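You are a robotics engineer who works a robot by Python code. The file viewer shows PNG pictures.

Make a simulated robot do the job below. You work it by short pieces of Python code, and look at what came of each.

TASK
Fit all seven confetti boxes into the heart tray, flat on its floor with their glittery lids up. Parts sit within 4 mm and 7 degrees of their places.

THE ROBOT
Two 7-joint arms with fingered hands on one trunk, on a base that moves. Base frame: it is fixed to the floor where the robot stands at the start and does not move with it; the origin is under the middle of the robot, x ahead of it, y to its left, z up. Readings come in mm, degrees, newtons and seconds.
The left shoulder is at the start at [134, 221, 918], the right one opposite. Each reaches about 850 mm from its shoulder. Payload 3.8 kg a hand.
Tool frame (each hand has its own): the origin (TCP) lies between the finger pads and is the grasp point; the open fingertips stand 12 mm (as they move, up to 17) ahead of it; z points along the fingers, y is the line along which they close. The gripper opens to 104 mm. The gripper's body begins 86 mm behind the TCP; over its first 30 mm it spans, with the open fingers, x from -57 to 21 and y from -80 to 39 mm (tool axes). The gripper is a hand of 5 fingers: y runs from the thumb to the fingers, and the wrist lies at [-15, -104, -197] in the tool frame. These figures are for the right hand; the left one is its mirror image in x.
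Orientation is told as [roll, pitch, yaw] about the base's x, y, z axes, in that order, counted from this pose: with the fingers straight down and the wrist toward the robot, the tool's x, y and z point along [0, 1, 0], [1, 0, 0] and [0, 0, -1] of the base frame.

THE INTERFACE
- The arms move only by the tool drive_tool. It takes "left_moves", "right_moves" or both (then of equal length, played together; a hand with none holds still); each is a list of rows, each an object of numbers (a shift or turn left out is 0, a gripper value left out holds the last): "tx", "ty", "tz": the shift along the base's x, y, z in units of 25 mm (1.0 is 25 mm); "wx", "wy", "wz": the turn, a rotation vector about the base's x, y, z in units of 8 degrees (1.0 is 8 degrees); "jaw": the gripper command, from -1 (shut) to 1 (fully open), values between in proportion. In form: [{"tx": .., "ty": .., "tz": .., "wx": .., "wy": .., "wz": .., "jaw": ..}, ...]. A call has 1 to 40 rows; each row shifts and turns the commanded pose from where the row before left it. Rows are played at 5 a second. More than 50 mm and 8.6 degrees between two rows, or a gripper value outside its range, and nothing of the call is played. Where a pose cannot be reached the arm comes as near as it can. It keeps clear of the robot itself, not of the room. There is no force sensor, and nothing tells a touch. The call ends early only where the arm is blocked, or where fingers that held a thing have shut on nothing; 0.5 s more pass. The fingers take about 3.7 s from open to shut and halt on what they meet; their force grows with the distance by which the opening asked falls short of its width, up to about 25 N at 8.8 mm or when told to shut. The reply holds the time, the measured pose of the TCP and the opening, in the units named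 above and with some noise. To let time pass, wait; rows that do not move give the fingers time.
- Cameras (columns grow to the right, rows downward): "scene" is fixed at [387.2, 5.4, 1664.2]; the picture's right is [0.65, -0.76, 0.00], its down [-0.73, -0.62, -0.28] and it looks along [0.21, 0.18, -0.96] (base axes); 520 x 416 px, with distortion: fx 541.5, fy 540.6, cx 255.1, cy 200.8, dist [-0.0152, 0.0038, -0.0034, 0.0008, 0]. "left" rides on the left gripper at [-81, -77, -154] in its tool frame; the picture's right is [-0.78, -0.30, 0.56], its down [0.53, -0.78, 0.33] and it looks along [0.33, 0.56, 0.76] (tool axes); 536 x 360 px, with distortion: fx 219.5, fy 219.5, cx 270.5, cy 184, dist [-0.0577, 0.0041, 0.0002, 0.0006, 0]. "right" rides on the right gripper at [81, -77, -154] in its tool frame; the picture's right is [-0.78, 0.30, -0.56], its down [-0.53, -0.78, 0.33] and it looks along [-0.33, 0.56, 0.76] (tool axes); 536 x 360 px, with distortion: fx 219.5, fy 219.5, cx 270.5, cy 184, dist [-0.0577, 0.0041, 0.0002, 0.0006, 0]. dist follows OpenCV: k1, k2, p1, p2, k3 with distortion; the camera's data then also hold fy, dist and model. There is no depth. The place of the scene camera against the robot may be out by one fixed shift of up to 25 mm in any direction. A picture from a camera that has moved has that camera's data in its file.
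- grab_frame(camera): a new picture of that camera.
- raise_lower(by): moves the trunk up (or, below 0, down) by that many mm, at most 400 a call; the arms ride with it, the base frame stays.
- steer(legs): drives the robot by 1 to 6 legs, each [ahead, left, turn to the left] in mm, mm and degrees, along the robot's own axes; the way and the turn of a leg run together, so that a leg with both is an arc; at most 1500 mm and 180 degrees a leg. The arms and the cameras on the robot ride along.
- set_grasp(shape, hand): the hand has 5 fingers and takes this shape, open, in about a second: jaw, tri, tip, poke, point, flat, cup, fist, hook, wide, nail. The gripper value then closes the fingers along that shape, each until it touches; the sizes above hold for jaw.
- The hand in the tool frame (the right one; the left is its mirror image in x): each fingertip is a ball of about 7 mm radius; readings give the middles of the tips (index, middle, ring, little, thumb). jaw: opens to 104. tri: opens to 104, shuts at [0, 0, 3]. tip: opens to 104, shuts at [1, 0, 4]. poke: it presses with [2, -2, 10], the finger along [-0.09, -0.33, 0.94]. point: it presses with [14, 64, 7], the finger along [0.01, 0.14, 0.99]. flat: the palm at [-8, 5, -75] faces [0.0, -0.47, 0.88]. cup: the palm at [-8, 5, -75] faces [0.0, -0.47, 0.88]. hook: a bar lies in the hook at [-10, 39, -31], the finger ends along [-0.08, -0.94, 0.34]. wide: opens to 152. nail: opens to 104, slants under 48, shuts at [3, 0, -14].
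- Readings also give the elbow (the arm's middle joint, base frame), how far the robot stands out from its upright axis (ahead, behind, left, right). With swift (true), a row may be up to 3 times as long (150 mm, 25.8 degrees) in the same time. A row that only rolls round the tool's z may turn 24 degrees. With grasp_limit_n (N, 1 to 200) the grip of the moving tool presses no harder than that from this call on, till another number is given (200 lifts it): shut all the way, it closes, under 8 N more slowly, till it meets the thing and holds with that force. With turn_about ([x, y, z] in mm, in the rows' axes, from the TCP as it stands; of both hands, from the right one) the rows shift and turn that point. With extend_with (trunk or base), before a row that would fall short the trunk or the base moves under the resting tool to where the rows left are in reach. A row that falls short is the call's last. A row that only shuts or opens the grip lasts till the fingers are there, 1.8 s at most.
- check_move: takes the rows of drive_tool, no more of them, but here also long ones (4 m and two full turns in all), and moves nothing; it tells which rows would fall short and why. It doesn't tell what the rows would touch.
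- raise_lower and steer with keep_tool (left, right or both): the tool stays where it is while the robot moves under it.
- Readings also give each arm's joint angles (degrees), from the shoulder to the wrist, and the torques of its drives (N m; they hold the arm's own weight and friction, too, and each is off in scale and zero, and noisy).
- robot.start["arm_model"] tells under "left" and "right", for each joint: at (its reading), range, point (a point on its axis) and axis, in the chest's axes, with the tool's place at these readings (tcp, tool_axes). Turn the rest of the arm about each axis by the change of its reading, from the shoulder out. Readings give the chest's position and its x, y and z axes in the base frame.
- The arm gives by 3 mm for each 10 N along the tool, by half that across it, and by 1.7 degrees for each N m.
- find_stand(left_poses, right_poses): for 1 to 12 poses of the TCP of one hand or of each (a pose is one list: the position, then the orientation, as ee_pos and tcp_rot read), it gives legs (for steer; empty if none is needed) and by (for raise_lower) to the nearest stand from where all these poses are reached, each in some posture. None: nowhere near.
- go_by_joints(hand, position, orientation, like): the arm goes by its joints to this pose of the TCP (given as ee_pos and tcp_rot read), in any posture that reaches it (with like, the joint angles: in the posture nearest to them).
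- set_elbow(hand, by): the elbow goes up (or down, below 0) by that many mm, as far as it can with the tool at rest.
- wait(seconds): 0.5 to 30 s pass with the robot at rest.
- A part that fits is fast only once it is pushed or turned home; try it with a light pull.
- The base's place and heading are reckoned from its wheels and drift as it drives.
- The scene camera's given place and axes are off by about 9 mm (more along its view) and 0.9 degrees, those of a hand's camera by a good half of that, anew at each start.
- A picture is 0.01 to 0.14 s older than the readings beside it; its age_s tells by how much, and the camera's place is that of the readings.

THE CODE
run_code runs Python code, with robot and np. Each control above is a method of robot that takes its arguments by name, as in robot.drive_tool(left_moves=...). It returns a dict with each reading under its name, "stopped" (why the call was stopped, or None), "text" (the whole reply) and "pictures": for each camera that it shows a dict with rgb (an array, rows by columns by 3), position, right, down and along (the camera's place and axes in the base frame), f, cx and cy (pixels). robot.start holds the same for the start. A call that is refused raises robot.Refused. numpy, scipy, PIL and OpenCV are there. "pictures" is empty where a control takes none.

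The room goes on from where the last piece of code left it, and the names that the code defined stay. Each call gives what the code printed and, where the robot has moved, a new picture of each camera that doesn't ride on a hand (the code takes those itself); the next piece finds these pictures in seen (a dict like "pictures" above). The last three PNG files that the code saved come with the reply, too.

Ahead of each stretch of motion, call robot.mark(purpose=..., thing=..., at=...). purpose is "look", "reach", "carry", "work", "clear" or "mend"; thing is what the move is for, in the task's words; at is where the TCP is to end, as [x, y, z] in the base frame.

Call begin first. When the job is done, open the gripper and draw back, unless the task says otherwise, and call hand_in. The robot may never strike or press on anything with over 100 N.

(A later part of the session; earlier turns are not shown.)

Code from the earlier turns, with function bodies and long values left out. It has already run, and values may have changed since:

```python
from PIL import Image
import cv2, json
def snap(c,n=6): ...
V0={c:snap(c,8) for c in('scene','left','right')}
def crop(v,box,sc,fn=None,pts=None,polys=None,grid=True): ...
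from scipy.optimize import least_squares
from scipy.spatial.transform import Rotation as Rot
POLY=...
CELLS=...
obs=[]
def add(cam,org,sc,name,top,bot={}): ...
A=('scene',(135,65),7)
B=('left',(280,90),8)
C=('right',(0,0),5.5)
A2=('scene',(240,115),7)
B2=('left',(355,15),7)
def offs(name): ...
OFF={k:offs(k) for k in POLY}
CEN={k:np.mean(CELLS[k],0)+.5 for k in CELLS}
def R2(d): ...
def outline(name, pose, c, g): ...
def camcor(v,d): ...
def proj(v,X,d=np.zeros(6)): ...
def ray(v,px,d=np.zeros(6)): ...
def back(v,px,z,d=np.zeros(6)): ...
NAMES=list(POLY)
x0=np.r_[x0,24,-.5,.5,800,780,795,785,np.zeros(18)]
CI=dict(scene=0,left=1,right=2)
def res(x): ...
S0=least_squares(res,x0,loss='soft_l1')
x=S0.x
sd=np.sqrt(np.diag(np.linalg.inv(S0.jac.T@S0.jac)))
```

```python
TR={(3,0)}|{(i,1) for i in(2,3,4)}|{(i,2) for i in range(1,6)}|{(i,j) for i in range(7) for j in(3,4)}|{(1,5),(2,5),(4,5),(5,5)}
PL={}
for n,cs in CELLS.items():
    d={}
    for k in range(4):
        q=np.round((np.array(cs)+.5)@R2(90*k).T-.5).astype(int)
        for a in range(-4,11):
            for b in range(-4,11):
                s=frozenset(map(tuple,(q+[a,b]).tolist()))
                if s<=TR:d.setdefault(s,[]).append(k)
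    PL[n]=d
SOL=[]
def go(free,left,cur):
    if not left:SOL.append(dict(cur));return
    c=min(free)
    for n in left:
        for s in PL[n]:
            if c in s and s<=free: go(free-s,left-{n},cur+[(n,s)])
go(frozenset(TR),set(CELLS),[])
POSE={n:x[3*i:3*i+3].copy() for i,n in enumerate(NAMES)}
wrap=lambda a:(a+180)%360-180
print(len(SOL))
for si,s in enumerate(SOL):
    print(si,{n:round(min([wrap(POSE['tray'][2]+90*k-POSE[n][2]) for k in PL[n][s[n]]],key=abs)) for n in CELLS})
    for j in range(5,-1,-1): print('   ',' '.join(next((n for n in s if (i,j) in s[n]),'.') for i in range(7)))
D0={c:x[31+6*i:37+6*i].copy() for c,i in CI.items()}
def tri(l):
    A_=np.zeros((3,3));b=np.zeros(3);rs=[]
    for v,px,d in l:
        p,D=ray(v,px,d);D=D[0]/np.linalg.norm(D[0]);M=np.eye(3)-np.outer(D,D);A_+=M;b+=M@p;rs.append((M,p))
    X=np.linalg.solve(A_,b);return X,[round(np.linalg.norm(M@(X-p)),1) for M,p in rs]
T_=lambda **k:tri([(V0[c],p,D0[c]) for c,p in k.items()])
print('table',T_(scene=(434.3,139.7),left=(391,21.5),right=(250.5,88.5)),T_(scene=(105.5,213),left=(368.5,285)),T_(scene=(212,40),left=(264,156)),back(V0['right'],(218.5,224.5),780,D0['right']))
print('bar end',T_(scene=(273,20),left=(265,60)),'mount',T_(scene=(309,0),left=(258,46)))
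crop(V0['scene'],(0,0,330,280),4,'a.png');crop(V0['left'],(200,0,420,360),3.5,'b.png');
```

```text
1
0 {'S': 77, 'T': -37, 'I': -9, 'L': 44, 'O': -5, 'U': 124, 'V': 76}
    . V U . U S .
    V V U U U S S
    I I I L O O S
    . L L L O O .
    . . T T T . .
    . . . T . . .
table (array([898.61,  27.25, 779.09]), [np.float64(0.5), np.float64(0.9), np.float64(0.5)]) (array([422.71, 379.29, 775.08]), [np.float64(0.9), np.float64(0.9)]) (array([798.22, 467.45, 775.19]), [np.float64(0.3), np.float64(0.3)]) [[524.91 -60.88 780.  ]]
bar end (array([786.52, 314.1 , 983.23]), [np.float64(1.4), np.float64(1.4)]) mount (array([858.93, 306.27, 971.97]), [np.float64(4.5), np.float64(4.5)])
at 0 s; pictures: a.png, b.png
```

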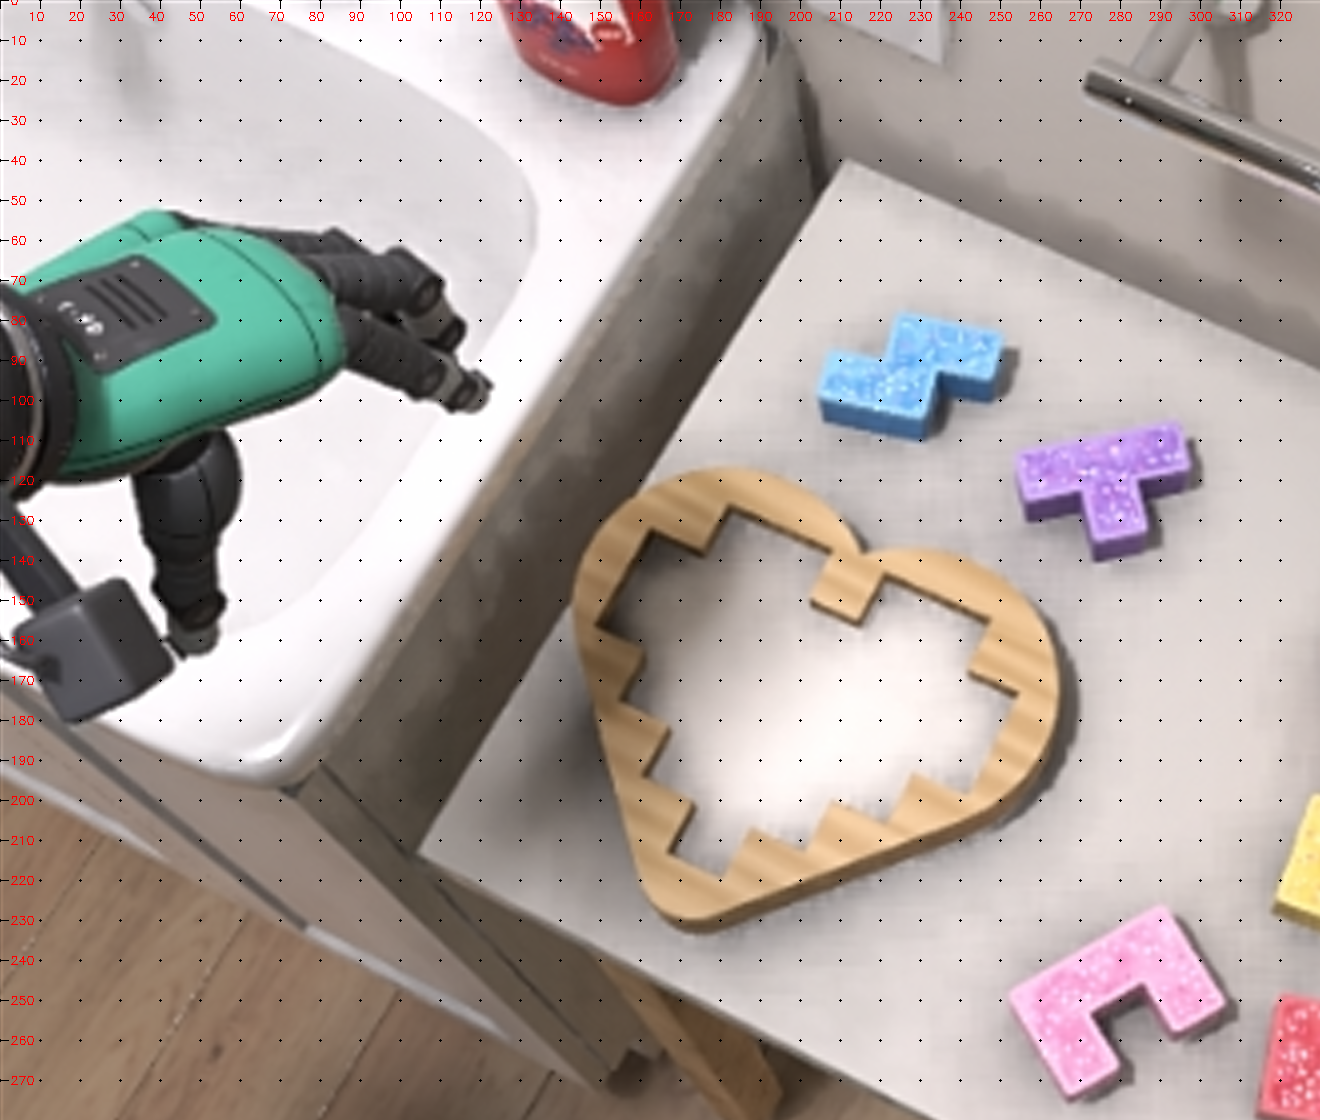

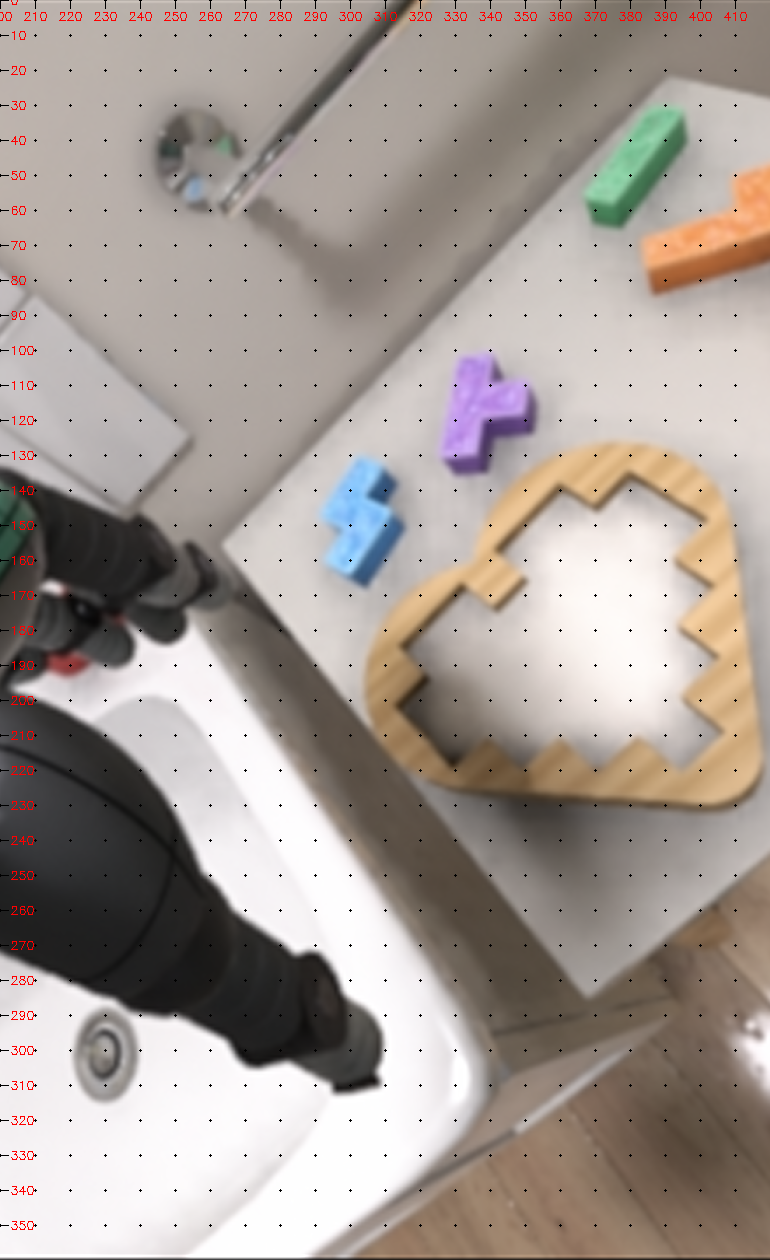

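```python
print('sink corner',T_(scene=(73,197.5),left=(343,307)),T_(scene=(64,187),left=(332,305)))
print('cab bottom',back(V0['scene'],[(150,273)],100,D0['scene']),T_(scene=(150,273),left=(392,292)))
print('bottle base',T_(scene=(155,26),left=(219,192)))
for z in (150,250,350): print('base',z,back(V0['scene'],[(140,378),(195,410),(105,385)],z,D0['scene']).round(),back(V0['right'],[(35,307),(140,345)],z,D0['right']).round())
print('lidar',T_(scene=(122,376),right=(41,310)))
print('bar other end',back(V0['right'],(340,71),983,D0['right']),back(V0['right'],(253,0),983,D0['right']),back(V0['scene'],(519,125),983,D0['scene']),back(V0['left'],(317,0),983,D0['left']))
c=25.
def tray2w(uv,tp=None):
    tp=POSE['tray'] if tp is None else tp
    return (np.array(uv)-3.5)*c@R2(tp[2]).T+tp[:2]
SOLN=SOL[0];ROT=dict(S=77,T=-37,I=-9,L=44,O=-5,U=124,V=76)
KK={n:round(wrap(POSE[n][2]+ROT[n]-POSE['tray'][2])/90) for n in CELLS}
TC={n:np.mean(list(SOLN[n]),0)+.5 for n in CELLS}
GR=dict(T=((3.5,1),90,50),I=((1.5,3.5),90,25),V=((1,4.6),180,50),U=((3.5,4.5),90,25),L=((2.5,2.5),180,75),O=((5.45,3),90,50),S=((6.45,4),90,50))
def grip(n,pose=None):
    pose=POSE[n] if pose is None else pose
    uv,a,w=GR[n];loc=(np.array(uv)-TC[n])*c@R2(-90*KK[n]).T
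    return np.r_[loc@R2(pose[2]).T+pose[:2],wrap(pose[2]+a-90*KK[n])],np.r_[tray2w(uv),wrap(POSE['tray'][2]+a)]
PP={}
for n in GR:
    a,b=grip(n);PP[n]=[[a[0],a[1],802,0,0,a[2]],[b[0],b[1],820,0,0,b[2]]];print(n,a,b)
for n in GR:
    for h in('left','right'):
        r=robot.find_stand(**{h+'_poses':np.array(PP[n]).tolist()});print(n,h,r['text'])
print(robot.find_stand(left_poses=np.array(sum([PP[n] for n in 'TIUOS'],[])).tolist(),right_poses=np.array(sum([PP[n] for n in 'VL'],[])).tolist())['text'])
```

```text
sink corner (array([405.92, 420.7 , 820.03]), [np.float64(0.3), np.float64(0.3)]) (array([409.73, 409.51, 890.69]), [np.float64(1.8), np.float64(1.8)])
cab bottom [[401.09 427.76 100.  ]] (array([398.52, 447.69,  25.5 ]), [np.float64(3.0), np.float64(3.0)])
bottle base (array([713.9 , 547.26, 857.65]), [np.float64(24.0), np.float64(24.0)])
base 150 [[177. 239. 150.]
 [213.  73. 150.]
 [103. 298. 150.]] [[ 202.  203.  150.]
 [ 200. -154.  150.]]
base 250 [[191. 225. 250.]
 [225.  70. 250.]
 [123. 279. 250.]] [[ 220.  187.  250.]
 [ 218. -135.  250.]]
base 350 [[206. 210. 350.]
 [237.  66. 350.]
 [142. 261. 350.]] [[ 238.  172.  350.]
 [ 237. -116.  350.]]
lidar (array([ 406.16,   20.55, 1500.41]), [np.float64(44.3), np.float64(44.3)])
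bar other end [[882.51 -99.18 983.  ]] [[833.01 116.82 983.  ]] [[875.91 -53.15 983.  ]] [[818.26 186.12 983.  ]]
T [736.07 256.92  52.07] [516.03 282.8   14.9 ]
I [832.55  94.12  23.49] [563.57 347.18  14.9 ]
V [591.85  34.67  29.05] [586.94 366.33 104.9 ]
U [ 565.72  120.04 -109.34] [600.59 305.29  14.9 ]
L [739.98 103.35  60.79] [545.84 316.59 104.9 ]
O [671.51  59.53  19.55] [576.88 248.54  14.9 ]
S [709.24 368.28 -61.99] [607.46 230.8   14.9 ]
T left legs: [[0.0, 0.0, -15.0]]
by: 0.0
T right legs: [[150.0, 0.0, 0.0], [0.0, 0.0, 15.0]]
by: 0.0
I left legs: [[150.0, -75.0, 0.0]]
by: 0.0
I right legs: [[150.0, 75.0, 0.0]]
by: 0.0
V left legs: [[0.0, -75.0, 0.0]]
by: 0.0
V right legs: [[75.0, 150.0, 0.0], [0.0, 0.0, 15.0]]
by: 0.0
U left legs: []
by: 0.0
U right legs: [[150.0, 75.0, 0.0]]
by: 0.0
L left legs: [[75.0, -75.0, 0.0]]
by: 0.0
L right legs: [[150.0, 75.0, 0.0]]
by: 0.0
O left legs: []
by: 0.0
O right legs: [[0.0, 0.0, 15.0]]
by: 0.0
S left legs: [[75.0, 75.0, 0.0]]
by: 0.0
S right legs: [[75.0, 450.0, 0.0]]
by: 0.0
legs: None
by: None
at 0 s; pictures: scene
```

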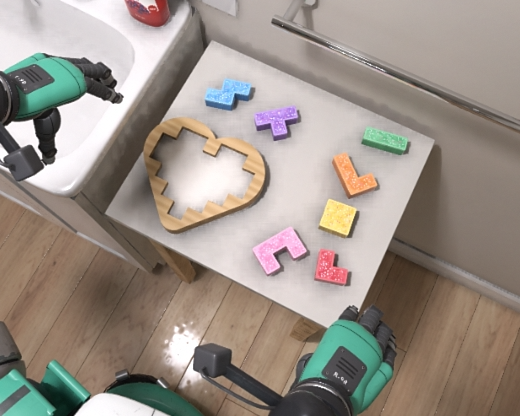

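```python
import time
AM=robot.start['arm_model']
R0=np.array([[0,1,0],[1,0,0],[0,0,-1.]]).T
def Rtool(rpy): return Rot.from_euler('xyz',rpy,degrees=True).as_matrix()@R0
def rpy_of(R): return Rot.from_matrix(R@R0.T).as_euler('xyz',degrees=True)
def rodb(a,t):
    K=np.array([[0,-a[2],a[1]],[a[2],0,-a[0]],[-a[1],a[0],0]]);return np.eye(3)+np.sin(t)[:,None,None]*K+(1-np.cos(t))[:,None,None]*(K@K)
def fkb(h,Q):
    m=AM[h];N=len(Q);R=np.tile(np.eye(3),(N,1,1));t=np.zeros((N,3));ps=[];ax=[]
    for i in range(7):
        a=np.array(m['axis'][i]);a=a/np.linalg.norm(a);p=np.array(m['point'][i]);pw=R@p+t;ps.append(pw);ax.append(R@a)
        R=R@rodb(a,np.radians(Q[:,i]-m['at'][i]));t=pw-R@p
    return R@np.array(m['tcp'])+t,R@np.array(m['tool_axes']).T,np.stack(ps,1),np.stack(ax,1)
def ikb(h,Pt,Rt,Q,it=60,mar=3):
    rg=np.array(AM[h]['range']);lo=rg[:,0]+mar;hi=rg[:,1]-mar;Q=Q.copy();mid=rg.mean(1);hw=(rg[:,1]-rg[:,0])/2
    for k in range(it):
        p,R,ps,ax=fkb(h,Q);e=np.c_[(Pt-p)/300,Rot.from_matrix(Rt@R.transpose(0,2,1)).as_rotvec()]
        J=np.concatenate([np.cross(ax,p[:,None]-ps)/300,ax],2).transpose(0,2,1)
        Ji=J.transpose(0,2,1)@np.linalg.inv(J@J.transpose(0,2,1)+2e-3*np.eye(6))
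        g=-((Q-mid)/hw)**7*.5*(k<it-10)
        dq=(Ji@(e-(J@g[...,None])[...,0])[...,None])[...,0]+g
        dq*=np.minimum(1,.4/(abs(dq).max(1,keepdims=True)+1e-9));Q=np.clip(Q+np.degrees(dq),lo,hi)
    p,R,ps,ax=fkb(h,Q);e=np.linalg.norm(Pt-p,axis=1)+np.degrees(Rot.from_matrix(Rt@R.transpose(0,2,1)).magnitude())*3
    return Q,e,ps,np.minimum(Q-rg[:,0],rg[:,1]-Q).min(1)
CP=np.array(robot.start['chest position'])-[4.3,0,0];CR=np.array(robot.start['chest axes']).T
def Rz(d): return Rot.from_euler('z',d,degrees=True).as_matrix()
stands=np.array([(a,b,t) for a in(50,100,150,200) for b in(-75,0,75,150,225) for t in(-10,0,13,25,40)],float)
def evalst(h,pose,stands,CP=CP,CR=CR):
    Rs=np.array([Rz(s[2])@CR for s in stands]);ps=np.array([Rz(s[2])@CP+[s[0],s[1],0] for s in stands])
    Pt=np.einsum('nji,nj->ni',Rs,np.array(pose[:3])-ps);Rt=Rs.transpose(0,2,1)@Rtool(pose[3:])
    Q,e,pp,m=ikb(h,Pt,Rt,np.tile(AM[h]['at'],(len(stands),1)))
    return Q,e,np.einsum('nij,nkj->nki',Rs,pp)+ps[:,None],m
t0=time.time();E={}
for n in GR:
    for h in('left','right'):
        for k in(0,1):E[n,h,k]=evalst(h,PP[n][k],stands)
print(time.time()-t0)
for i,s in enumerate(stands):
    d={h:[(n,int(min(E[n,h,0][3][i],E[n,h,1][3][i]))) for n in GR if max(E[n,h,0][1][i],E[n,h,1][1][i])<2] for h in('left','right')}
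    if len({a for h in d for a,b in d[h]})>=6: print(s,d)
```

```text
1.5680127143859863
[ 50. -75.  13.] {'left': [('T', 14), ('I', 13), ('V', 5), ('U', 22), ('L', 3), ('O', 24)], 'right': [('O', 12)]}
[50.  0. 13.] {'left': [('T', 10), ('V', 5), ('U', 26), ('L', 4), ('O', 23), ('S', 27)], 'right': [('T', 3), ('I', 7), ('O', 28)]}
[50. 75. 13.] {'left': [('T', 11), ('V', 6), ('U', 28), ('O', 17), ('S', 27)], 'right': [('T', 6), ('I', 20), ('U', 3), ('O', 28)]}
[ 50. 150.   0.] {'left': [('T', 4), ('V', 3), ('U', 18), ('L', 4), ('O', 18), ('S', 22)], 'right': [('I', 7), ('U', 4), ('O', 34)]}
[100. -75.  25.] {'left': [('T', 13), ('V', 8), ('U', 23), ('L', 7), ('O', 24)], 'right': [('T', 19), ('I', 9), ('U', 3), ('O', 23)]}
[100.   0.  13.] {'left': [('I', 12), ('V', 3), ('U', 18), ('L', 3), ('O', 12), ('S', 19)], 'right': [('T', 16), ('I', 6), ('U', 3), ('O', 25)]}
[100.   0.  25.] {'left': [('T', 11), ('V', 8), ('U', 26), ('O', 17), ('S', 28)], 'right': [('T', 22), ('I', 24), ('U', 4), ('O', 14)]}
[100.  75.  13.] {'left': [('V', 5), ('U', 17), ('L', 4), ('O', 15), ('S', 22)], 'right': [('T', 16), ('I', 21), ('U', 5), ('O', 17)]}
[100. 150.   0.] {'left': [('V', 3), ('U', 9), ('O', 9), ('S', 16)], 'right': [('T', 6), ('I', 18), ('U', 5), ('O', 24)]}
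[100. 225.   0.] {'left': [('T', 4), ('V', 3), ('U', 15), ('O', 11), ('S', 20)], 'right': [('I', 11), ('U', 5), ('O', 18)]}
[150. -75.  25.] {'left': [('T', 4), ('I', 16), ('V', 6), ('U', 22), ('L', 5), ('O', 14), ('S', 20)], 'right': [('T', 15), ('I', 6), ('U', 5), ('O', 16)]}
[150.   0.  25.] {'left': [('I', 4), ('V', 7), ('U', 18), ('L', 6), ('O', 13), ('S', 20)], 'right': [('T', 20), ('I', 21), ('U', 6), ('O', 5)]}
[150.  75.  13.] {'left': [('V', 4), ('U', 7), ('L', 4), ('O', 5), ('S', 12)], 'right': [('T', 22), ('I', 19), ('U', 6), ('O', 8)]}
[150.  75.  25.] {'left': [('V', 4), ('U', 18), ('O', 8), ('S', 23)], 'right': [('T', 17), ('I', 22), ('U', 5)]}
[150. 150.  13.] {'left': [('V', 3), ('U', 11), ('O', 9), ('S', 19)], 'right': [('T', 12), ('I', 24), ('U', 5), ('O', 3)]}
[200. -75.  25.] {'left': [('I', 9), ('V', 3), ('U', 12), ('L', 3), ('O', 4), ('S', 9)], 'right': [('T', 10), ('I', 3), ('U', 7), ('O', 9)]}
[200. -75.  40.] {'left': [('T', 7), ('V', 11), ('U', 24), ('O', 17), ('S', 23)], 'right': [('T', 17), ('I', 20), ('U', 8), ('L', 7)]}
[200.   0.  25.] {'left': [('I', 3), ('V', 5), ('U', 8), ('L', 6), ('O', 3), ('S', 9)], 'right': [('T', 18), ('I', 17), ('U', 8), ('L', 3)]}
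[200.   0.  40.] {'left': [('T', 4), ('V', 5), ('U', 22), ('O', 7), ('S', 23)], 'right': [('T', 15), ('I', 18), ('U', 7), ('L', 7)]}
[200.  75.  25.] {'left': [('V', 5), ('U', 8), ('O', 6), ('S', 13)], 'right': [('T', 16), ('I', 20), ('U', 7), ('L', 4), ('S', 3)]}
[200. 150.  13.] {'left': [('V', 3), ('O', 4), ('S', 10)], 'right': [('T', 9), ('I', 22), ('U', 6), ('S', 4)]}
at 0 s; pictures: none, as the robot has not moved
```

```python
stands=np.array([(a,b,t) for a in(50,100,150,200,250) for b in(-150,-75,0,75,150,225,300) for t in(-10,0,13,25,40)],float)
for dz,tilt in((0,26),(120,13),(200,0),(280,0),(360,0)):
    CRr=Rot.from_euler('y',tilt,degrees=True).as_matrix();E={}
    for n in GR:
        for h in('left','right'):
            for k in(0,1):E[n,h,k]=evalst(h,PP[n][k],stands,np.array([50,0,935+dz]),CRr)
    out=[];outl=[]
    for i,s in enumerate(stands):
        d={h:{n:int(min(E[n,h,0][3][i],E[n,h,1][3][i])) for n in GR if max(E[n,h,0][1][i],E[n,h,1][1][i])<2} for h in('left','right')}
        out.append((sorted([max(d[h].get(n,0) for h in d) for n in GR]),i,d));outl.append((sorted([d['left'].get(n,0) for n in GR]),i,d))
    print(dz)
    for o in sorted(out,reverse=True)[:5]+sorted(outl,reverse=True)[:2]:print('  ',stands[o[1]],o[2])
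print(robot.check_move(left_moves=[dict(tx=(832-480)/25,ty=(94-377)/25,tz=(802-1040)/25,wz=3)])['text'])
print(robot.check_move(left_moves=[dict(tx=(592-480)/25,ty=(35-377)/25,tz=(802-1040)/25,wz=-151/8)])['text'])
```

```text
0
   [250. -75.  40.] {'left': {'T': 7, 'I': 6, 'V': 10, 'U': 23, 'L': 9, 'O': 15, 'S': 21}, 'right': {'T': 17, 'I': 18, 'U': 9, 'L': 8}}
   [ 100. -150.  -10.] {'left': {'T': 11, 'I': 24, 'V': 7, 'U': 18, 'L': 11, 'O': 15, 'S': 13}, 'right': {}}
   [250.   0.  40.] {'left': {'V': 10, 'U': 19, 'O': 13, 'S': 19}, 'right': {'T': 15, 'I': 17, 'U': 9, 'L': 6}}
   [200.   0.  25.] {'left': {'I': 10, 'V': 6, 'U': 17, 'L': 6, 'O': 11, 'S': 17}, 'right': {'T': 20, 'I': 17, 'U': 6, 'O': 6}}
   [150.  75.  13.] {'left': {'I': 7, 'V': 5, 'U': 16, 'L': 6, 'O': 13, 'S': 20}, 'right': {'T': 18, 'I': 19, 'U': 5, 'O': 17}}
   [ 100. -150.  -10.] {'left': {'T': 11, 'I': 24, 'V': 7, 'U': 18, 'L': 11, 'O': 15, 'S': 13}, 'right': {}}
   [250. -75.  40.] {'left': {'T': 7, 'I': 6, 'V': 10, 'U': 23, 'L': 9, 'O': 15, 'S': 21}, 'right': {'T': 17, 'I': 18, 'U': 9, 'L': 8}}
120
   [250. -75.  40.] {'left': {'T': 3, 'I': 7, 'V': 17, 'U': 21, 'L': 8, 'O': 12, 'S': 17}, 'right': {'T': 18, 'I': 16, 'U': 20, 'L': 13}}
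   [150. -75.  25.] {'left': {'T': 9, 'I': 9, 'V': 15, 'U': 28, 'L': 14, 'O': 19, 'S': 21}, 'right': {'T': 13, 'I': 4, 'U': 11, 'O': 23}}
   [100. -75.  13.] {'left': {'T': 9, 'I': 21, 'V': 12, 'U': 28, 'L': 10, 'O': 20, 'S': 18}, 'right': {'O': 10}}
   [200. -75.  25.] {'left': {'I': 15, 'V': 13, 'U': 18, 'L': 12, 'O': 9, 'S': 15}, 'right': {'T': 8, 'U': 12, 'O': 15}}
   [ 200. -150.   25.] {'left': {'T': 8, 'I': 25, 'V': 14, 'U': 26, 'L': 11, 'O': 15, 'S': 19}, 'right': {'O': 7}}
   [100. -75.  13.] {'left': {'T': 9, 'I': 21, 'V': 12, 'U': 28, 'L': 10, 'O': 20, 'S': 18}, 'right': {'O': 10}}
   [150. -75.  25.] {'left': {'T': 9, 'I': 9, 'V': 15, 'U': 28, 'L': 14, 'O': 19, 'S': 21}, 'right': {'T': 13, 'I': 4, 'U': 11, 'O': 23}}
200
   [250. -75.  40.] {'left': {'T': 7, 'I': 5, 'V': 16, 'U': 25, 'L': 8, 'O': 16, 'S': 21}, 'right': {'T': 16, 'I': 15, 'U': 22, 'L': 18, 'O': 3}}
   [ 50. -75. -10.] {'left': {'T': 10, 'I': 25, 'V': 14, 'U': 27, 'L': 10, 'O': 18, 'S': 23}, 'right': {}}
   [250.   0.  40.] {'left': {'T': 3, 'V': 9, 'U': 20, 'O': 13, 'S': 20}, 'right': {'T': 21, 'I': 18, 'U': 23, 'L': 10, 'S': 8}}
   [200.   0.  40.] {'left': {'T': 12, 'V': 8, 'U': 26, 'O': 8, 'S': 22}, 'right': {'T': 26, 'I': 23, 'U': 20, 'L': 17}}
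   [200. -75.  25.] {'left': {'T': 4, 'I': 19, 'V': 14, 'U': 22, 'L': 11, 'O': 13, 'S': 19}, 'right': {'T': 7, 'U': 10, 'O': 17}}
   [ 50. -75. -10.] {'left': {'T': 10, 'I': 25, 'V': 14, 'U': 27, 'L': 10, 'O': 18, 'S': 23}, 'right': {}}
   [ 150. -150.    0.] {'left': {'T': 7, 'I': 24, 'V': 9, 'U': 23, 'L': 13, 'O': 12, 'S': 15}, 'right': {}}
280
   [ 200. -150.   13.] {'left': {'T': 14, 'I': 29, 'V': 20, 'U': 29, 'L': 15, 'O': 19, 'S': 22}, 'right': {}}
   [100. -75.   0.] {'left': {'T': 15, 'I': 28, 'V': 18, 'U': 31, 'L': 13, 'O': 22, 'S': 20}, 'right': {}}
   [ 250. -150.   25.] {'left': {'T': 14, 'I': 29, 'V': 18, 'U': 29, 'L': 13, 'O': 19, 'S': 22}, 'right': {}}
   [ 150. -150.  -10.] {'left': {'T': 15, 'I': 30, 'V': 12, 'U': 28, 'L': 23, 'O': 17, 'S': 19}, 'right': {}}
   [ 50.   0. -10.] {'left': {'T': 13, 'I': 25, 'V': 16, 'U': 29, 'L': 12, 'O': 22, 'S': 28}, 'right': {}}
   [ 200. -150.   13.] {'left': {'T': 14, 'I': 29, 'V': 20, 'U': 29, 'L': 15, 'O': 19, 'S': 22}, 'right': {}}
   [100. -75.   0.] {'left': {'T': 15, 'I': 28, 'V': 18, 'U': 31, 'L': 13, 'O': 22, 'S': 20}, 'right': {}}
360
   [ 250. -150.   13.] {'left': {'T': 22, 'I': 35, 'V': 25, 'U': 33, 'L': 20, 'O': 24, 'S': 22}, 'right': {}}
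   [150. -75.   0.] {'left': {'T': 21, 'I': 33, 'V': 22, 'U': 34, 'L': 15, 'O': 26, 'S': 26}, 'right': {}}
   [ 250. -150.    0.] {'left': {'T': 21, 'I': 33, 'V': 19, 'U': 29, 'L': 15, 'O': 21, 'S': 22}, 'right': {}}
   [200. -75.   0.] {'left': {'T': 16, 'I': 27, 'V': 22, 'U': 27, 'L': 15, 'O': 19, 'S': 22}, 'right': {}}
   [150. -75. -10.] {'left': {'T': 19, 'I': 30, 'V': 22, 'U': 30, 'L': 13, 'O': 22, 'S': 25}, 'right': {}}
   [ 250. -150.   13.] {'left': {'T': 22, 'I': 35, 'V': 25, 'U': 33, 'L': 20, 'O': 24, 'S': 22}, 'right': {}}
   [150. -75.   0.] {'left': {'T': 21, 'I': 33, 'V': 22, 'U': 34, 'L': 15, 'O': 26, 'S': 26}, 'right': {}}
every row is in reach
left fingertips at the last pose, as now bent (base frame): [[887.0, 113.0, 800.0], [881.0, 129.0, 799.0], [875.0, 145.0, 803.0], [867.0, 158.0, 822.0], [778.0, 71.0, 801.0]]
every row is in reach
left fingertips at the last pose, as now bent (base frame): [[538.0, 13.0, 800.0], [546.0, -2.0, 799.0], [553.0, -17.0, 803.0], [563.0, -29.0, 822.0], [644.0, 65.0, 801.0]]
at 0 s; pictures: scene
```

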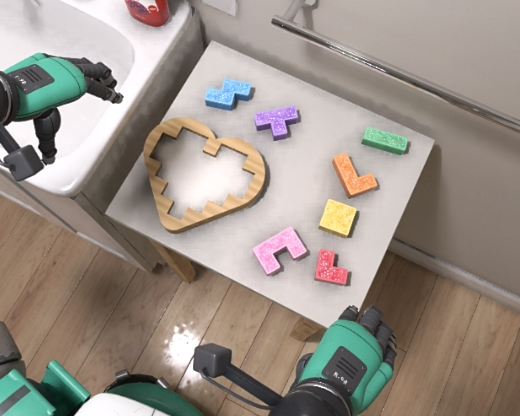

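```python
ps=sum([PP[n] for n in 'TIVUL'],[])+[PP['S'][0],PP['O'][0]]
print(robot.find_stand(left_poses=np.array(ps).tolist())['text'])
from scipy.ndimage import map_coordinates,gaussian_filter1d,binary_dilation,binary_opening
from scipy.spatial import cKDTree
def inpoly(P,Q):
    r=np.zeros(len(Q),bool)
    for a,b in zip(P,np.roll(P,-1,0)):
        if abs(a[1]-b[1])<1e-9: continue
        r^=((a[1]>Q[:,1])!=(b[1]>Q[:,1]))&(Q[:,0]<(b[0]-a[0])*(Q[:,1]-a[1])/(b[1]-a[1])+a[0])
    return r
# geometry: c pitch, H box height, Dp tray depth, growth per edge type (0 top silhouette,1 top crease,2 bottom)
G=dict(c=25.08,H=23.,Dp=9.8,g0=-.5,g1=-.5,g2=-.5,t0=.7,t1=.7,t2=.7)
W={n:np.r_[POSE[n][:2],807.8 if n=='tray' else 802.85,0,0,POSE[n][2]] for n in NAMES}  # top centre + tilt(rotvec xy, deg) + yaw
def Rof(w): return Rot.from_rotvec(np.radians([w[3],w[4],0])).as_matrix()@Rz(w[5])
def locpts(n,S,G):
    # S rows: edge idx, t, type
    i=S[:,0].astype(int);j=(i+1)%len(POLY[n]);t=S[:,1:2];ty=S[:,2].astype(int);P=(np.array(POLY[n])-CEN[n])*G['c'];k='t' if n=='tray' else 'g'
    g=np.array([G[k+'0'],G[k+'1'],G[k+'2']])[ty][:,None]
    return np.c_[(P[i]+OFF[n][i]*g)*(1-t)+(P[j]+OFF[n][j]*g)*t,np.where(ty==2,-(G['Dp'] if n=='tray' else G['H']),0)]
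def wpts(n,S,w,G): return locpts(n,S,G)@Rof(w).T+w[:3]
def occl(X,cp,Ws,G):
    D=cp-X;D/=D[:,2:3];o=np.zeros(len(X),bool);hs=np.r_[1,2,3.5,5:45:2.]
    Q=(X[:,None]+D[:,None]*hs[None,:,None]).reshape(-1,3)
    for n,w in Ws.items():
        L=(Q-w[:3])@Rof(w);P=(np.array(POLY[n])-CEN[n])*G['c']
        if n=='tray': m=(L[:,2]<-.3)&(np.hypot(L[:,0],L[:,1])<108);m[m]=~inpoly(P+OFF[n]*1.3,L[m,:2])
        else: m=(L[:,2]<-.3)&(L[:,2]>-G['H'])&(np.hypot(L[:,0],L[:,1])<60);m[m]=inpoly(P-OFF[n]*1.1,L[m,:2])
        o|=m.reshape(len(X),-1).any(1)
    return o
def samples(v,d,Ws,G,per=8):
    cp,_=camcor(v,d);out={}
    for n,w in Ws.items():
        P=np.array(POLY[n],float);cl=(cp-w[:3])@Rof(w);S=[]
        for i in range(len(P)):
            a,b=P[i],P[(i+1)%len(P)];l=np.linalg.norm(b-a);nr=np.array([b[1]-a[1],a[0]-b[0]])/l*(-1 if n=='tray' else 1)
            f=nr@(cl[:2]-(a-CEN[n])*G['c'])>0;m=int(l*per)
            for t in (np.arange(m)+.5)/m:
                S.append((i,t,1 if f else 0))
                if f:S.append((i,t,2))
        S=np.array(S);X=wpts(n,S,w,G);Y=(X-cp)@v['R'].T;k=~occl(X,cp,Ws,G)&(Y[:,2]>.45*np.linalg.norm(Y,axis=1));S=S[k]
        if len(S)==0: continue
        p=proj(v,X[k],d);tg=proj(v,wpts(n,S+[0,.01,0],w,G),d)-p;tg/=np.linalg.norm(tg,axis=1,keepdims=True)
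        out[n]=(S,p,np.c_[tg[:,1],-tg[:,0]])
    return out
def handmask(v):
    im=cv2.GaussianBlur(v['img'],(0,0),.7);mx=im.max(2);mn=im.min(2)
    m=((mx<105)&(mx-mn<14+.06*mx)&(im[...,2]>im[...,0]-7))|((im[...,1]>im[...,0]*1.7)&(im[...,1]>im[...,2])&(im[...,2]>im[...,0]*1.45))
    m=binary_dilation(binary_opening(m,iterations=2),iterations=4)
    return m|v['mask'] if 'mask' in v else m
def measure(v,d,Ws,G,rng=2.5,sep=3.):
    sm=samples(v,d,Ws,G);dn=samples(v,d,Ws,G,24);hm=handmask(v);Hh,Ww=hm.shape;out={}
    if not dn: return out
    allp=np.concatenate([dn[n][1] for n in dn]);ids=np.concatenate([NAMES.index(n)*1000+dn[n][0][:,0]*10+dn[n][0][:,2] for n in dn]);tree=cKDTree(allp)
    s=np.arange(-rng-2,rng+2.01,.25)
    for n,(S,p,nr) in sm.items():
        me=NAMES.index(n)*1000+S[:,0]*10+S[:,2]
        k=np.array([np.all(ids[l]==m) for l,m in zip(tree.query_ball_point(p,sep),me)])&(p[:,0]>6)&(p[:,0]<Ww-7)&(p[:,1]>6)&(p[:,1]<Hh-7)
        S,p,nr=S[k],p[k],nr[k];k=~hm[p[:,1].round().astype(int),p[:,0].round().astype(int)];S,p,nr=S[k],p[k],nr[k]
        if len(S)==0: continue
        tg=np.c_[-nr[:,1],nr[:,0]];Q=p[:,None,None]+nr[:,None,None]*s[None,:,None,None]+tg[:,None,None]*np.array([-1,0,1.])[None,None,:,None]
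        pr=np.stack([map_coordinates(v['img'][...,c_],[Q[...,1],Q[...,0]],order=3,mode='nearest').mean(2) for c_ in range(3)],2)
        g=np.linalg.norm(gaussian_filter1d(pr,2,axis=1,order=1,mode='nearest'),axis=2)*4
        gw=g*np.exp(-.5*(s/rng)**2);gw[:,abs(s)>rng]=0;pk=np.zeros_like(g,bool);pk[:,1:-1]=(g[:,1:-1]>=g[:,2:])&(g[:,1:-1]>=g[:,:-2]);gw[~pk]=0
        j=np.clip(gw.argmax(1),1,len(s)-2);r=np.arange(len(j));a,b,c_=g[r,j-1],g[r,j],g[r,j+1];o=s[j]+.25*.5*(a-c_)/(a-2*b+c_-1e-9);k=gw.max(1)>7
        if k.any(): out[n]=(S[k],(p+nr*o[:,None])[k],nr[k])
    return out
def eres(v,d,n,M,w,G): return ((proj(v,wpts(n,M[0],w,G),d)-M[1])*M[2]).sum(1)
def show(v,d,Ws,box,sc,fn,M=None,grid=False):
    o=crop(v,box,sc,grid=grid)
    for n,(S,p,nr) in samples(v,d,Ws,G,12).items():
        for q in p: cv2.circle(o,tuple(((q-box[:2])*sc*16).astype(int).tolist()),16,(0,0,0),-1,cv2.LINE_AA,4)
    if M:
        for n in M:
            for q in M[n][1]: cv2.circle(o,tuple(((q-box[:2])*sc*16).astype(int).tolist()),20,(0,255,0),-1,cv2.LINE_AA,4)
    Image.fromarray(o).save(fn)
GK=list(G)
for it in range(2):
    MM={c_:measure(V0[c_],D0[c_],W,G,1.5,2.5) for c_ in V0}
    def unp(y):
        return {n:np.r_[y[3*i:3*i+2],y[24] if n=='tray' else y[25],0,0,y[3*i+2]] for i,n in enumerate(NAMES)},dict(zip(GK,y[26:35])),{c_:y[35+6*i:41+6*i] for c_,i in CI.items()}
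    def f(y):
        Ws,Gs,Ds=unp(y)
        return np.concatenate([eres(V0[c_],Ds[c_],n,MM[c_][n],Ws[n],Gs)/.25 for c_ in MM for n in MM[c_]]+[y[35:]/np.array([15,15,18,.6,.6,.6]+[3,3,4,.35,.35,.35]*2),np.array([y[29]-y[30],y[30]-y[31],y[32]-y[33],y[33]-y[34]])/.2])
    y=np.r_[np.concatenate([W[n][[0,1,5]] for n in NAMES]),W['tray'][2],W['T'][2],[G[k] for k in GK],np.concatenate([D0[c_] for c_ in CI])]
    s_=least_squares(f,y,loss='soft_l1');W,G,D0=unp(s_.x);print(len(s_.fun),np.median(abs(s_.fun))*.25)
print(W,G,D0)
show(V0['right'],D0['right'],W,(0,0,260,195),5.5,'c.png',MM['right'])
```

```text
legs: [[75.0, -75.0, 0.0]]
by: 0.0
1892 0.09409602116748883
1890 0.09484115361258584
{'tray': array([579.06, 297.94, 809.23,   0.  ,   0.  , -75.04]), 'S': array([727.32, 361.67, 804.69,   0.  ,   0.  , -62.45]), 'T': array([742.66, 261.24, 804.69,   0.  ,   0.  , -37.5 ]), 'I': array([835.77,  93.6 , 804.69,   0.  ,   0.  , -67.6 ]), 'L': array([744.63,  94.9 , 804.69,   0.  ,   0.  , -29.02]), 'O': array([670.15,  69.69, 804.69,   0.  ,   0.  , -70.46]), 'U': array([564.85, 110.17, 804.69,   0.  ,   0.  , -18.95]), 'V': array([593.31,  27.01, 804.69,   0.  ,   0.  , -61.3 ])} {'c': np.float64(25.12477219644936), 'H': np.float64(22.891981706521037), 'Dp': np.float64(11.086388483392986), 'g0': np.float64(-0.13191062369888332), 'g1': np.float64(-0.12405304495666186), 'g2': np.float64(-0.5364771631693936), 't0': np.float64(0.47621261580870744), 't1': np.float64(0.7192414109678448), 't2': np.float64(1.0188302330005023)} {'scene': array([-4.8 , -6.33,  2.4 , -1.66, -0.14,  0.11]), 'left': array([ 0.58,  1.36, -1.23, -0.26, -0.19,  0.03]), 'right': array([ 0.81, -1.1 ,  1.36,  0.11,  0.02,  0.13])}
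at 0 s; pictures: scene, c.png
```

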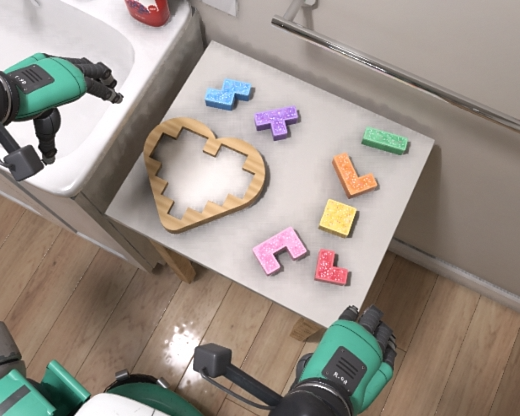

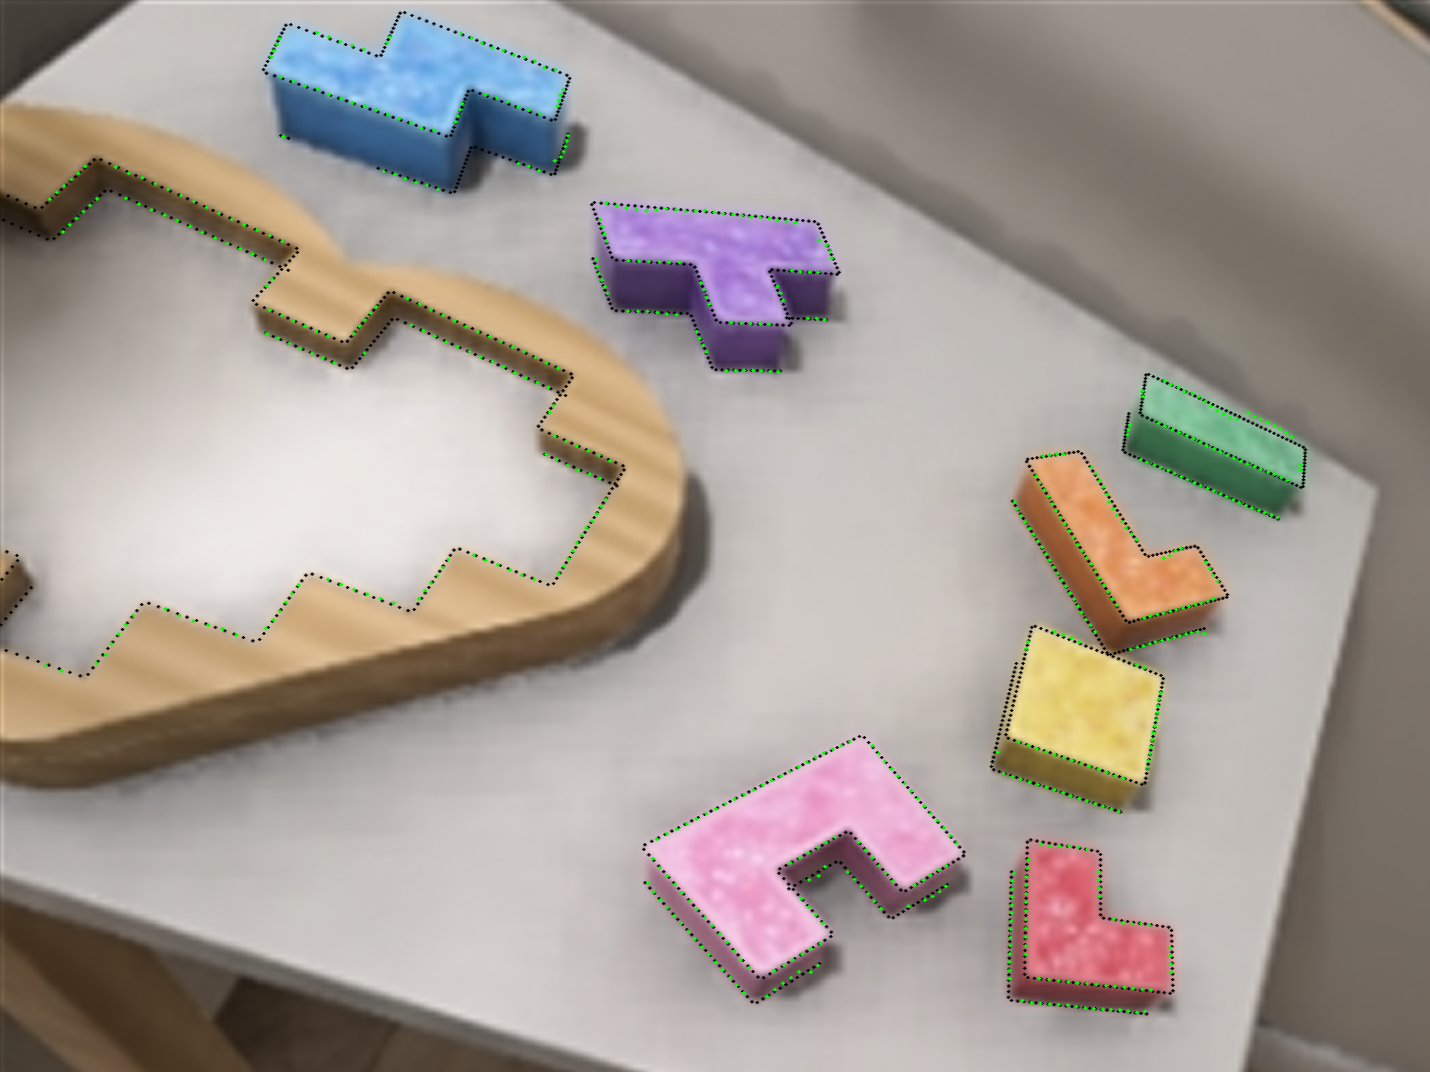

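```python
robot.mark(purpose='reach',thing='purple T confetti box',at=[739,256,803])
r=robot.raise_lower(by=300,keep_tool='left');print(r['text'])
print('leg feet',back(V0['scene'],[(191,281),(297,341)],0,D0['scene']))
```

```text
time_s: 4.9
left_ee_pos: [480.7, 377.6, 1040.2]
left_tcp_rot: [0.0, 0.0, 0.0]
left_gripper_width: 103.8
left_shape: jaw
left_fingertips: [[-6.6, 58.0, 2.8], [11.0, 59.3, 3.5], [28.6, 60.5, -0.7], [43.1, 56.9, -19.2], [-0.3, -58.4, 2.1]]
left_joint angles: [74.5, 86.3, -75.8, 112.5, 68.7, -54.6, 32.6]
left_joint torques: [8.38, 3.95, 8.68, -0.22, -0.22, 0.48, -0.05]
left_elbow: [69.2, 511.7, 1253.1]
right_ee_pos: [462.0, -38.0, 1323.6]
right_tcp_rot: [0.3, 0.0, 0.0]
right_gripper_width: 103.7
right_shape: jaw
right_fingertips: [[6.2, 57.4, 2.5], [-11.0, 59.6, 3.9], [-28.0, 58.8, 0.3], [-41.7, 57.2, -18.7], [-0.2, -58.6, 2.3]]
right_joint angles: [115.8, 28.7, -73.2, 97.3, -100.8, 101.2, -114.1]
right_joint torques: [11.38, 0.45, 7.86, -1.99, -0.67, -0.38, -0.04]
right_elbow: [267.0, -334.8, 1380.0]
trunk travel left (down, up): [-336.0, 121.0]
robot x, y, heading: [4.3, -0.4, 0.1]
stands out: [557.0, 316.0, 575.0, 407.0]
chest position: [-18.2, 0.2, 1263.2]
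chest axes: [[0.9992, 0.0, -0.0404], [0.0, 1.0, -0.0001], [0.0404, 0.0001, 0.9992]]
leg feet [[475.35 339.72   0.  ]
 [546.84 -23.11   0.  ]]
at 5 s; pictures: scene
```

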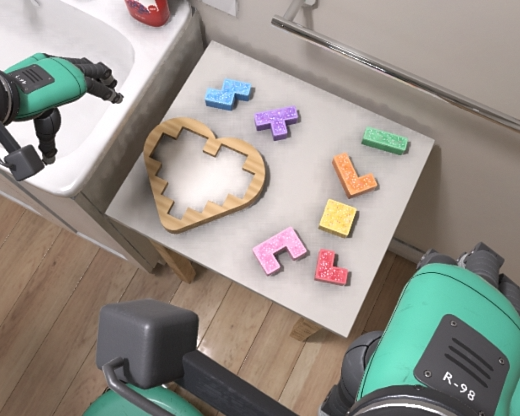

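```python
ST=r
CP=np.array(r['chest position'])-[4.3,0,0];CR=np.array(r['chest axes']).T
stands=np.array([(a,b,t) for a in(120,160,200,240) for b in(-150,-100,-50,0) for t in(-15,-8,0,8)],float)
E={(n,k):evalst('left',PP[n][k],stands,CP,CR) for n in GR for k in(0,1)}
for i,s in enumerate(stands):
    if all(E[k][1][i]<2 for k in E): print(s,{n:(int(E[n,0][3][i]),int(E[n,1][3][i])) for n in GR},'elbow bend min',min(E[k][0][i][3] for k in E).round())
vr=snap('right',4);crop(vr,(0,0,536,360),2,'a.png',grid=False);print(vr['p'])
```

```text
[120.   0. -15.] {'T': (41, 17), 'I': (27, 28), 'V': (24, 19), 'U': (56, 32), 'L': (29, 13), 'O': (40, 26), 'S': (36, 31)} elbow bend min 30.0
[160. -50. -15.] {'T': (43, 14), 'I': (56, 27), 'V': (23, 22), 'U': (49, 28), 'L': (26, 12), 'O': (39, 21), 'S': (41, 25)} elbow bend min 44.0
[160. -50.  -8.] {'T': (42, 17), 'I': (44, 30), 'V': (24, 21), 'U': (54, 32), 'L': (27, 15), 'O': (40, 24), 'S': (28, 29)} elbow bend min 31.0
[160.   0. -15.] {'T': (37, 12), 'I': (49, 22), 'V': (20, 17), 'U': (48, 25), 'L': (24, 9), 'O': (35, 19), 'S': (54, 24)} elbow bend min 54.0
[160.   0.  -8.] {'T': (38, 15), 'I': (35, 25), 'V': (21, 16), 'U': (54, 29), 'L': (26, 9), 'O': (37, 23), 'S': (45, 28)} elbow bend min 39.0
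[ 200. -100.  -15.] {'T': (47, 15), 'I': (55, 28), 'V': (23, 22), 'U': (43, 27), 'L': (25, 11), 'O': (32, 18), 'S': (41, 21)} elbow bend min 44.0
[ 200. -100.   -8.] {'T': (45, 17), 'I': (56, 30), 'V': (25, 27), 'U': (48, 30), 'L': (26, 18), 'O': (38, 21), 'S': (31, 25)} elbow bend min 33.0
[200. -50. -15.] {'T': (41, 10), 'I': (51, 21), 'V': (19, 17), 'U': (41, 22), 'L': (22, 7), 'O': (35, 15), 'S': (52, 18)} elbow bend min 59.0
[200. -50.  -8.] {'T': (40, 12), 'I': (52, 24), 'V': (20, 21), 'U': (46, 25), 'L': (23, 14), 'O': (37, 18), 'S': (49, 22)} elbow bend min 52.0
[200. -50.   0.] {'T': (40, 16), 'I': (38, 28), 'V': (22, 18), 'U': (53, 30), 'L': (25, 12), 'O': (38, 23), 'S': (37, 27)} elbow bend min 39.0
[200.   0. -15.] {'T': (35, 7), 'I': (48, 17), 'V': (15, 12), 'U': (40, 19), 'L': (20, 6), 'O': (31, 13), 'S': (46, 17)} elbow bend min 69.0
[200.   0.  -8.] {'T': (34, 10), 'I': (44, 19), 'V': (17, 15), 'U': (45, 22), 'L': (22, 7), 'O': (33, 17), 'S': (54, 21)} elbow bend min 59.0
[200.   0.   0.] {'T': (35, 13), 'I': (30, 23), 'V': (19, 13), 'U': (52, 27), 'L': (24, 7), 'O': (35, 21), 'S': (51, 27)} elbow bend min 44.0
[200.   0.   8.] {'T': (37, 18), 'I': (7, 28), 'V': (22, 14), 'U': (49, 32), 'L': (21, 8), 'O': (38, 27), 'S': (35, 32)} elbow bend min 11.0
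[ 240. -150.  -15.] {'T': (45, 18), 'I': (57, 21), 'V': (15, 23), 'U': (38, 28), 'L': (27, 13), 'O': (24, 19), 'S': (37, 20)} elbow bend min 39.0
[ 240. -150.   -8.] {'T': (50, 19), 'I': (57, 33), 'V': (19, 28), 'U': (43, 31), 'L': (26, 18), 'O': (29, 21), 'S': (26, 23)} elbow bend min 29.0
[ 240. -100.  -15.] {'T': (42, 12), 'I': (52, 24), 'V': (18, 17), 'U': (35, 22), 'L': (22, 7), 'O': (26, 14), 'S': (49, 16)} elbow bend min 58.0
[ 240. -100.   -8.] {'T': (44, 13), 'I': (52, 25), 'V': (22, 22), 'U': (40, 24), 'L': (22, 13), 'O': (30, 16), 'S': (47, 19)} elbow bend min 52.0
[ 240. -100.    0.] {'T': (43, 15), 'I': (53, 28), 'V': (23, 23), 'U': (46, 28), 'L': (24, 18), 'O': (36, 20), 'S': (38, 23)} elbow bend min 41.0
[ 240. -100.    8.] {'T': (43, 19), 'I': (40, 32), 'V': (25, 20), 'U': (48, 33), 'L': (26, 15), 'O': (41, 24), 'S': (9, 28)} elbow bend min 11.0
[240. -50.  -8.] {'T': (37, 8), 'I': (48, 19), 'V': (16, 18), 'U': (38, 20), 'L': (20, 10), 'O': (33, 13), 'S': (49, 16)} elbow bend min 65.0
[240. -50.   0.] {'T': (37, 11), 'I': (46, 22), 'V': (19, 17), 'U': (44, 24), 'L': (21, 10), 'O': (35, 17), 'S': (52, 21)} elbow bend min 56.0
[240. -50.   8.] {'T': (38, 15), 'I': (33, 26), 'V': (21, 16), 'U': (51, 28), 'L': (24, 10), 'O': (37, 21), 'S': (41, 26)} elbow bend min 44.0
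[240.   0.  -8.] {'T': (31, 5), 'I': (45, 14), 'V': (13, 14), 'U': (37, 16), 'L': (18, 5), 'O': (29, 11), 'S': (47, 15)} elbow bend min 72.0
[240.   0.   0.] {'T': (32, 8), 'I': (38, 18), 'V': (15, 12), 'U': (43, 20), 'L': (20, 4), 'O': (31, 15), 'S': (56, 20)} elbow bend min 62.0
[240.   0.   8.] {'T': (33, 12), 'I': (25, 22), 'V': (18, 12), 'U': (50, 25), 'L': (23, 5), 'O': (33, 20), 'S': (54, 25)} elbow bend min 49.0
[ 385.4   42.7 1477.4]
at 5 s; pictures: a.png
```

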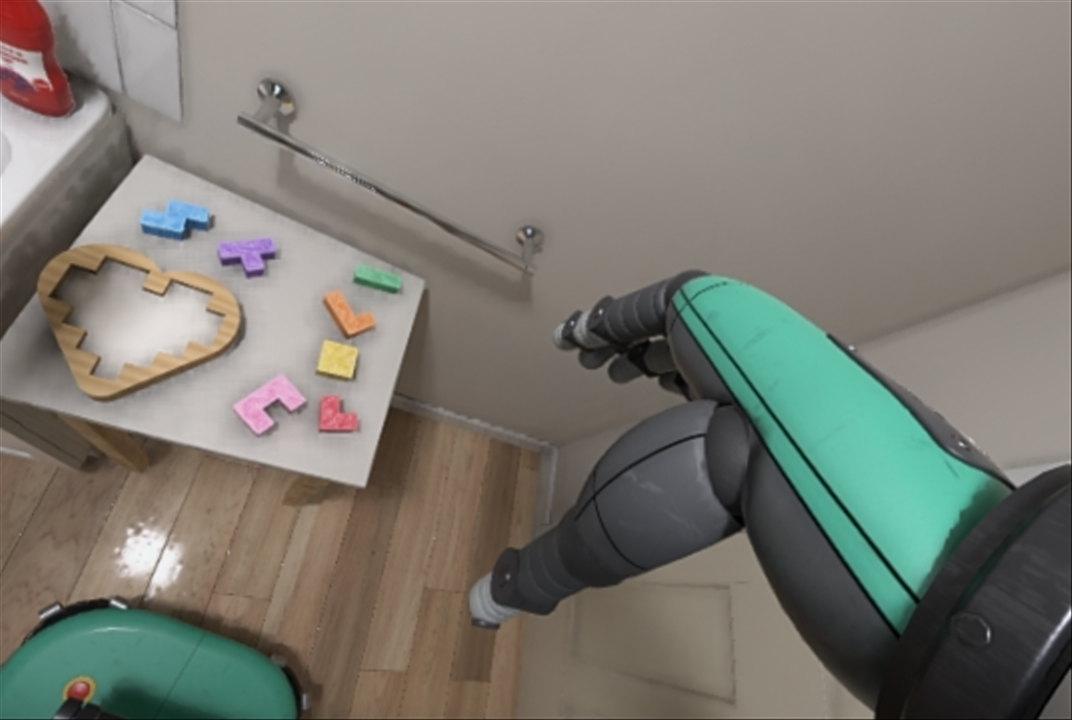

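```python
BAR=[tri([(V0['scene'],(273,19.5),D0['scene']),(V0['left'],(264.5,60),D0['left']),(vr,(119,59.5),D0['right'])]),tri([(V0['right'],(340,71),D0['right']),(vr,(267,136),D0['right'])])]
print(BAR)
V0b=snap('left',8);V0b['st']=r
r=robot.steer(legs=[[190,-67,-8]]);print(r['text']);ST=r
v1=snap('left',8);v1['st']=r
crop(v1,(0,0,536,360),2,'a.png',grid=False)
vr2=snap('right',8);crop(vr2,(0,0,536,360),2,'b.png',grid=False);
```

```text
[(array([788.45, 315.54, 988.39]), [np.float64(1.3), np.float64(4.0), np.float64(5.3)]), (array([ 901.3 , -103.16,  980.86]), [np.float64(1.3), np.float64(1.3)])]
time_s: 7.4
left_ee_pos: [711.3, 225.3, 1039.2]
left_tcp_rot: [0.0, 0.1, -7.8]
left_gripper_width: 103.8
left_shape: jaw
left_fingertips: [[-6.6, 58.0, 2.8], [11.0, 59.3, 3.5], [28.6, 60.5, -0.7], [43.1, 56.9, -19.2], [-0.3, -58.4, 2.1]]
left_joint angles: [74.5, 86.4, -75.8, 112.6, 68.6, -54.6, 32.7]
left_joint torques: [8.0, 5.08, 8.79, -0.08, -0.22, 0.46, -0.01]
left_elbow: [320.9, 413.8, 1255.2]
right_ee_pos: [636.3, -183.3, 1325.2]
right_tcp_rot: [-0.1, 0.1, -7.9]
right_gripper_width: 103.7
right_shape: jaw
right_fingertips: [[6.2, 57.4, 2.5], [-11.0, 59.6, 3.9], [-28.0, 58.8, 0.3], [-41.7, 57.2, -18.7], [-0.2, -58.6, 2.3]]
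right_joint angles: [116.0, 28.3, -73.2, 96.9, -100.5, 101.6, -114.3]
right_joint torques: [10.97, 0.04, 8.1, -2.75, -0.63, -0.31, -0.08]
right_elbow: [403.4, -452.2, 1379.8]
trunk travel left (down, up): [-335.0, 121.0]
robot x, y, heading: [185.2, -82.8, -7.9]
stands out: [557.0, 350.0, 575.0, 406.0]
chest position: [167.2, -80.3, 1264.3]
chest axes: [[0.9897, -0.137, -0.0414], [0.1371, 0.9906, 0.0002], [0.041, -0.0059, 0.9991]]
at 7 s; pictures: scene, a.png, b.png
```

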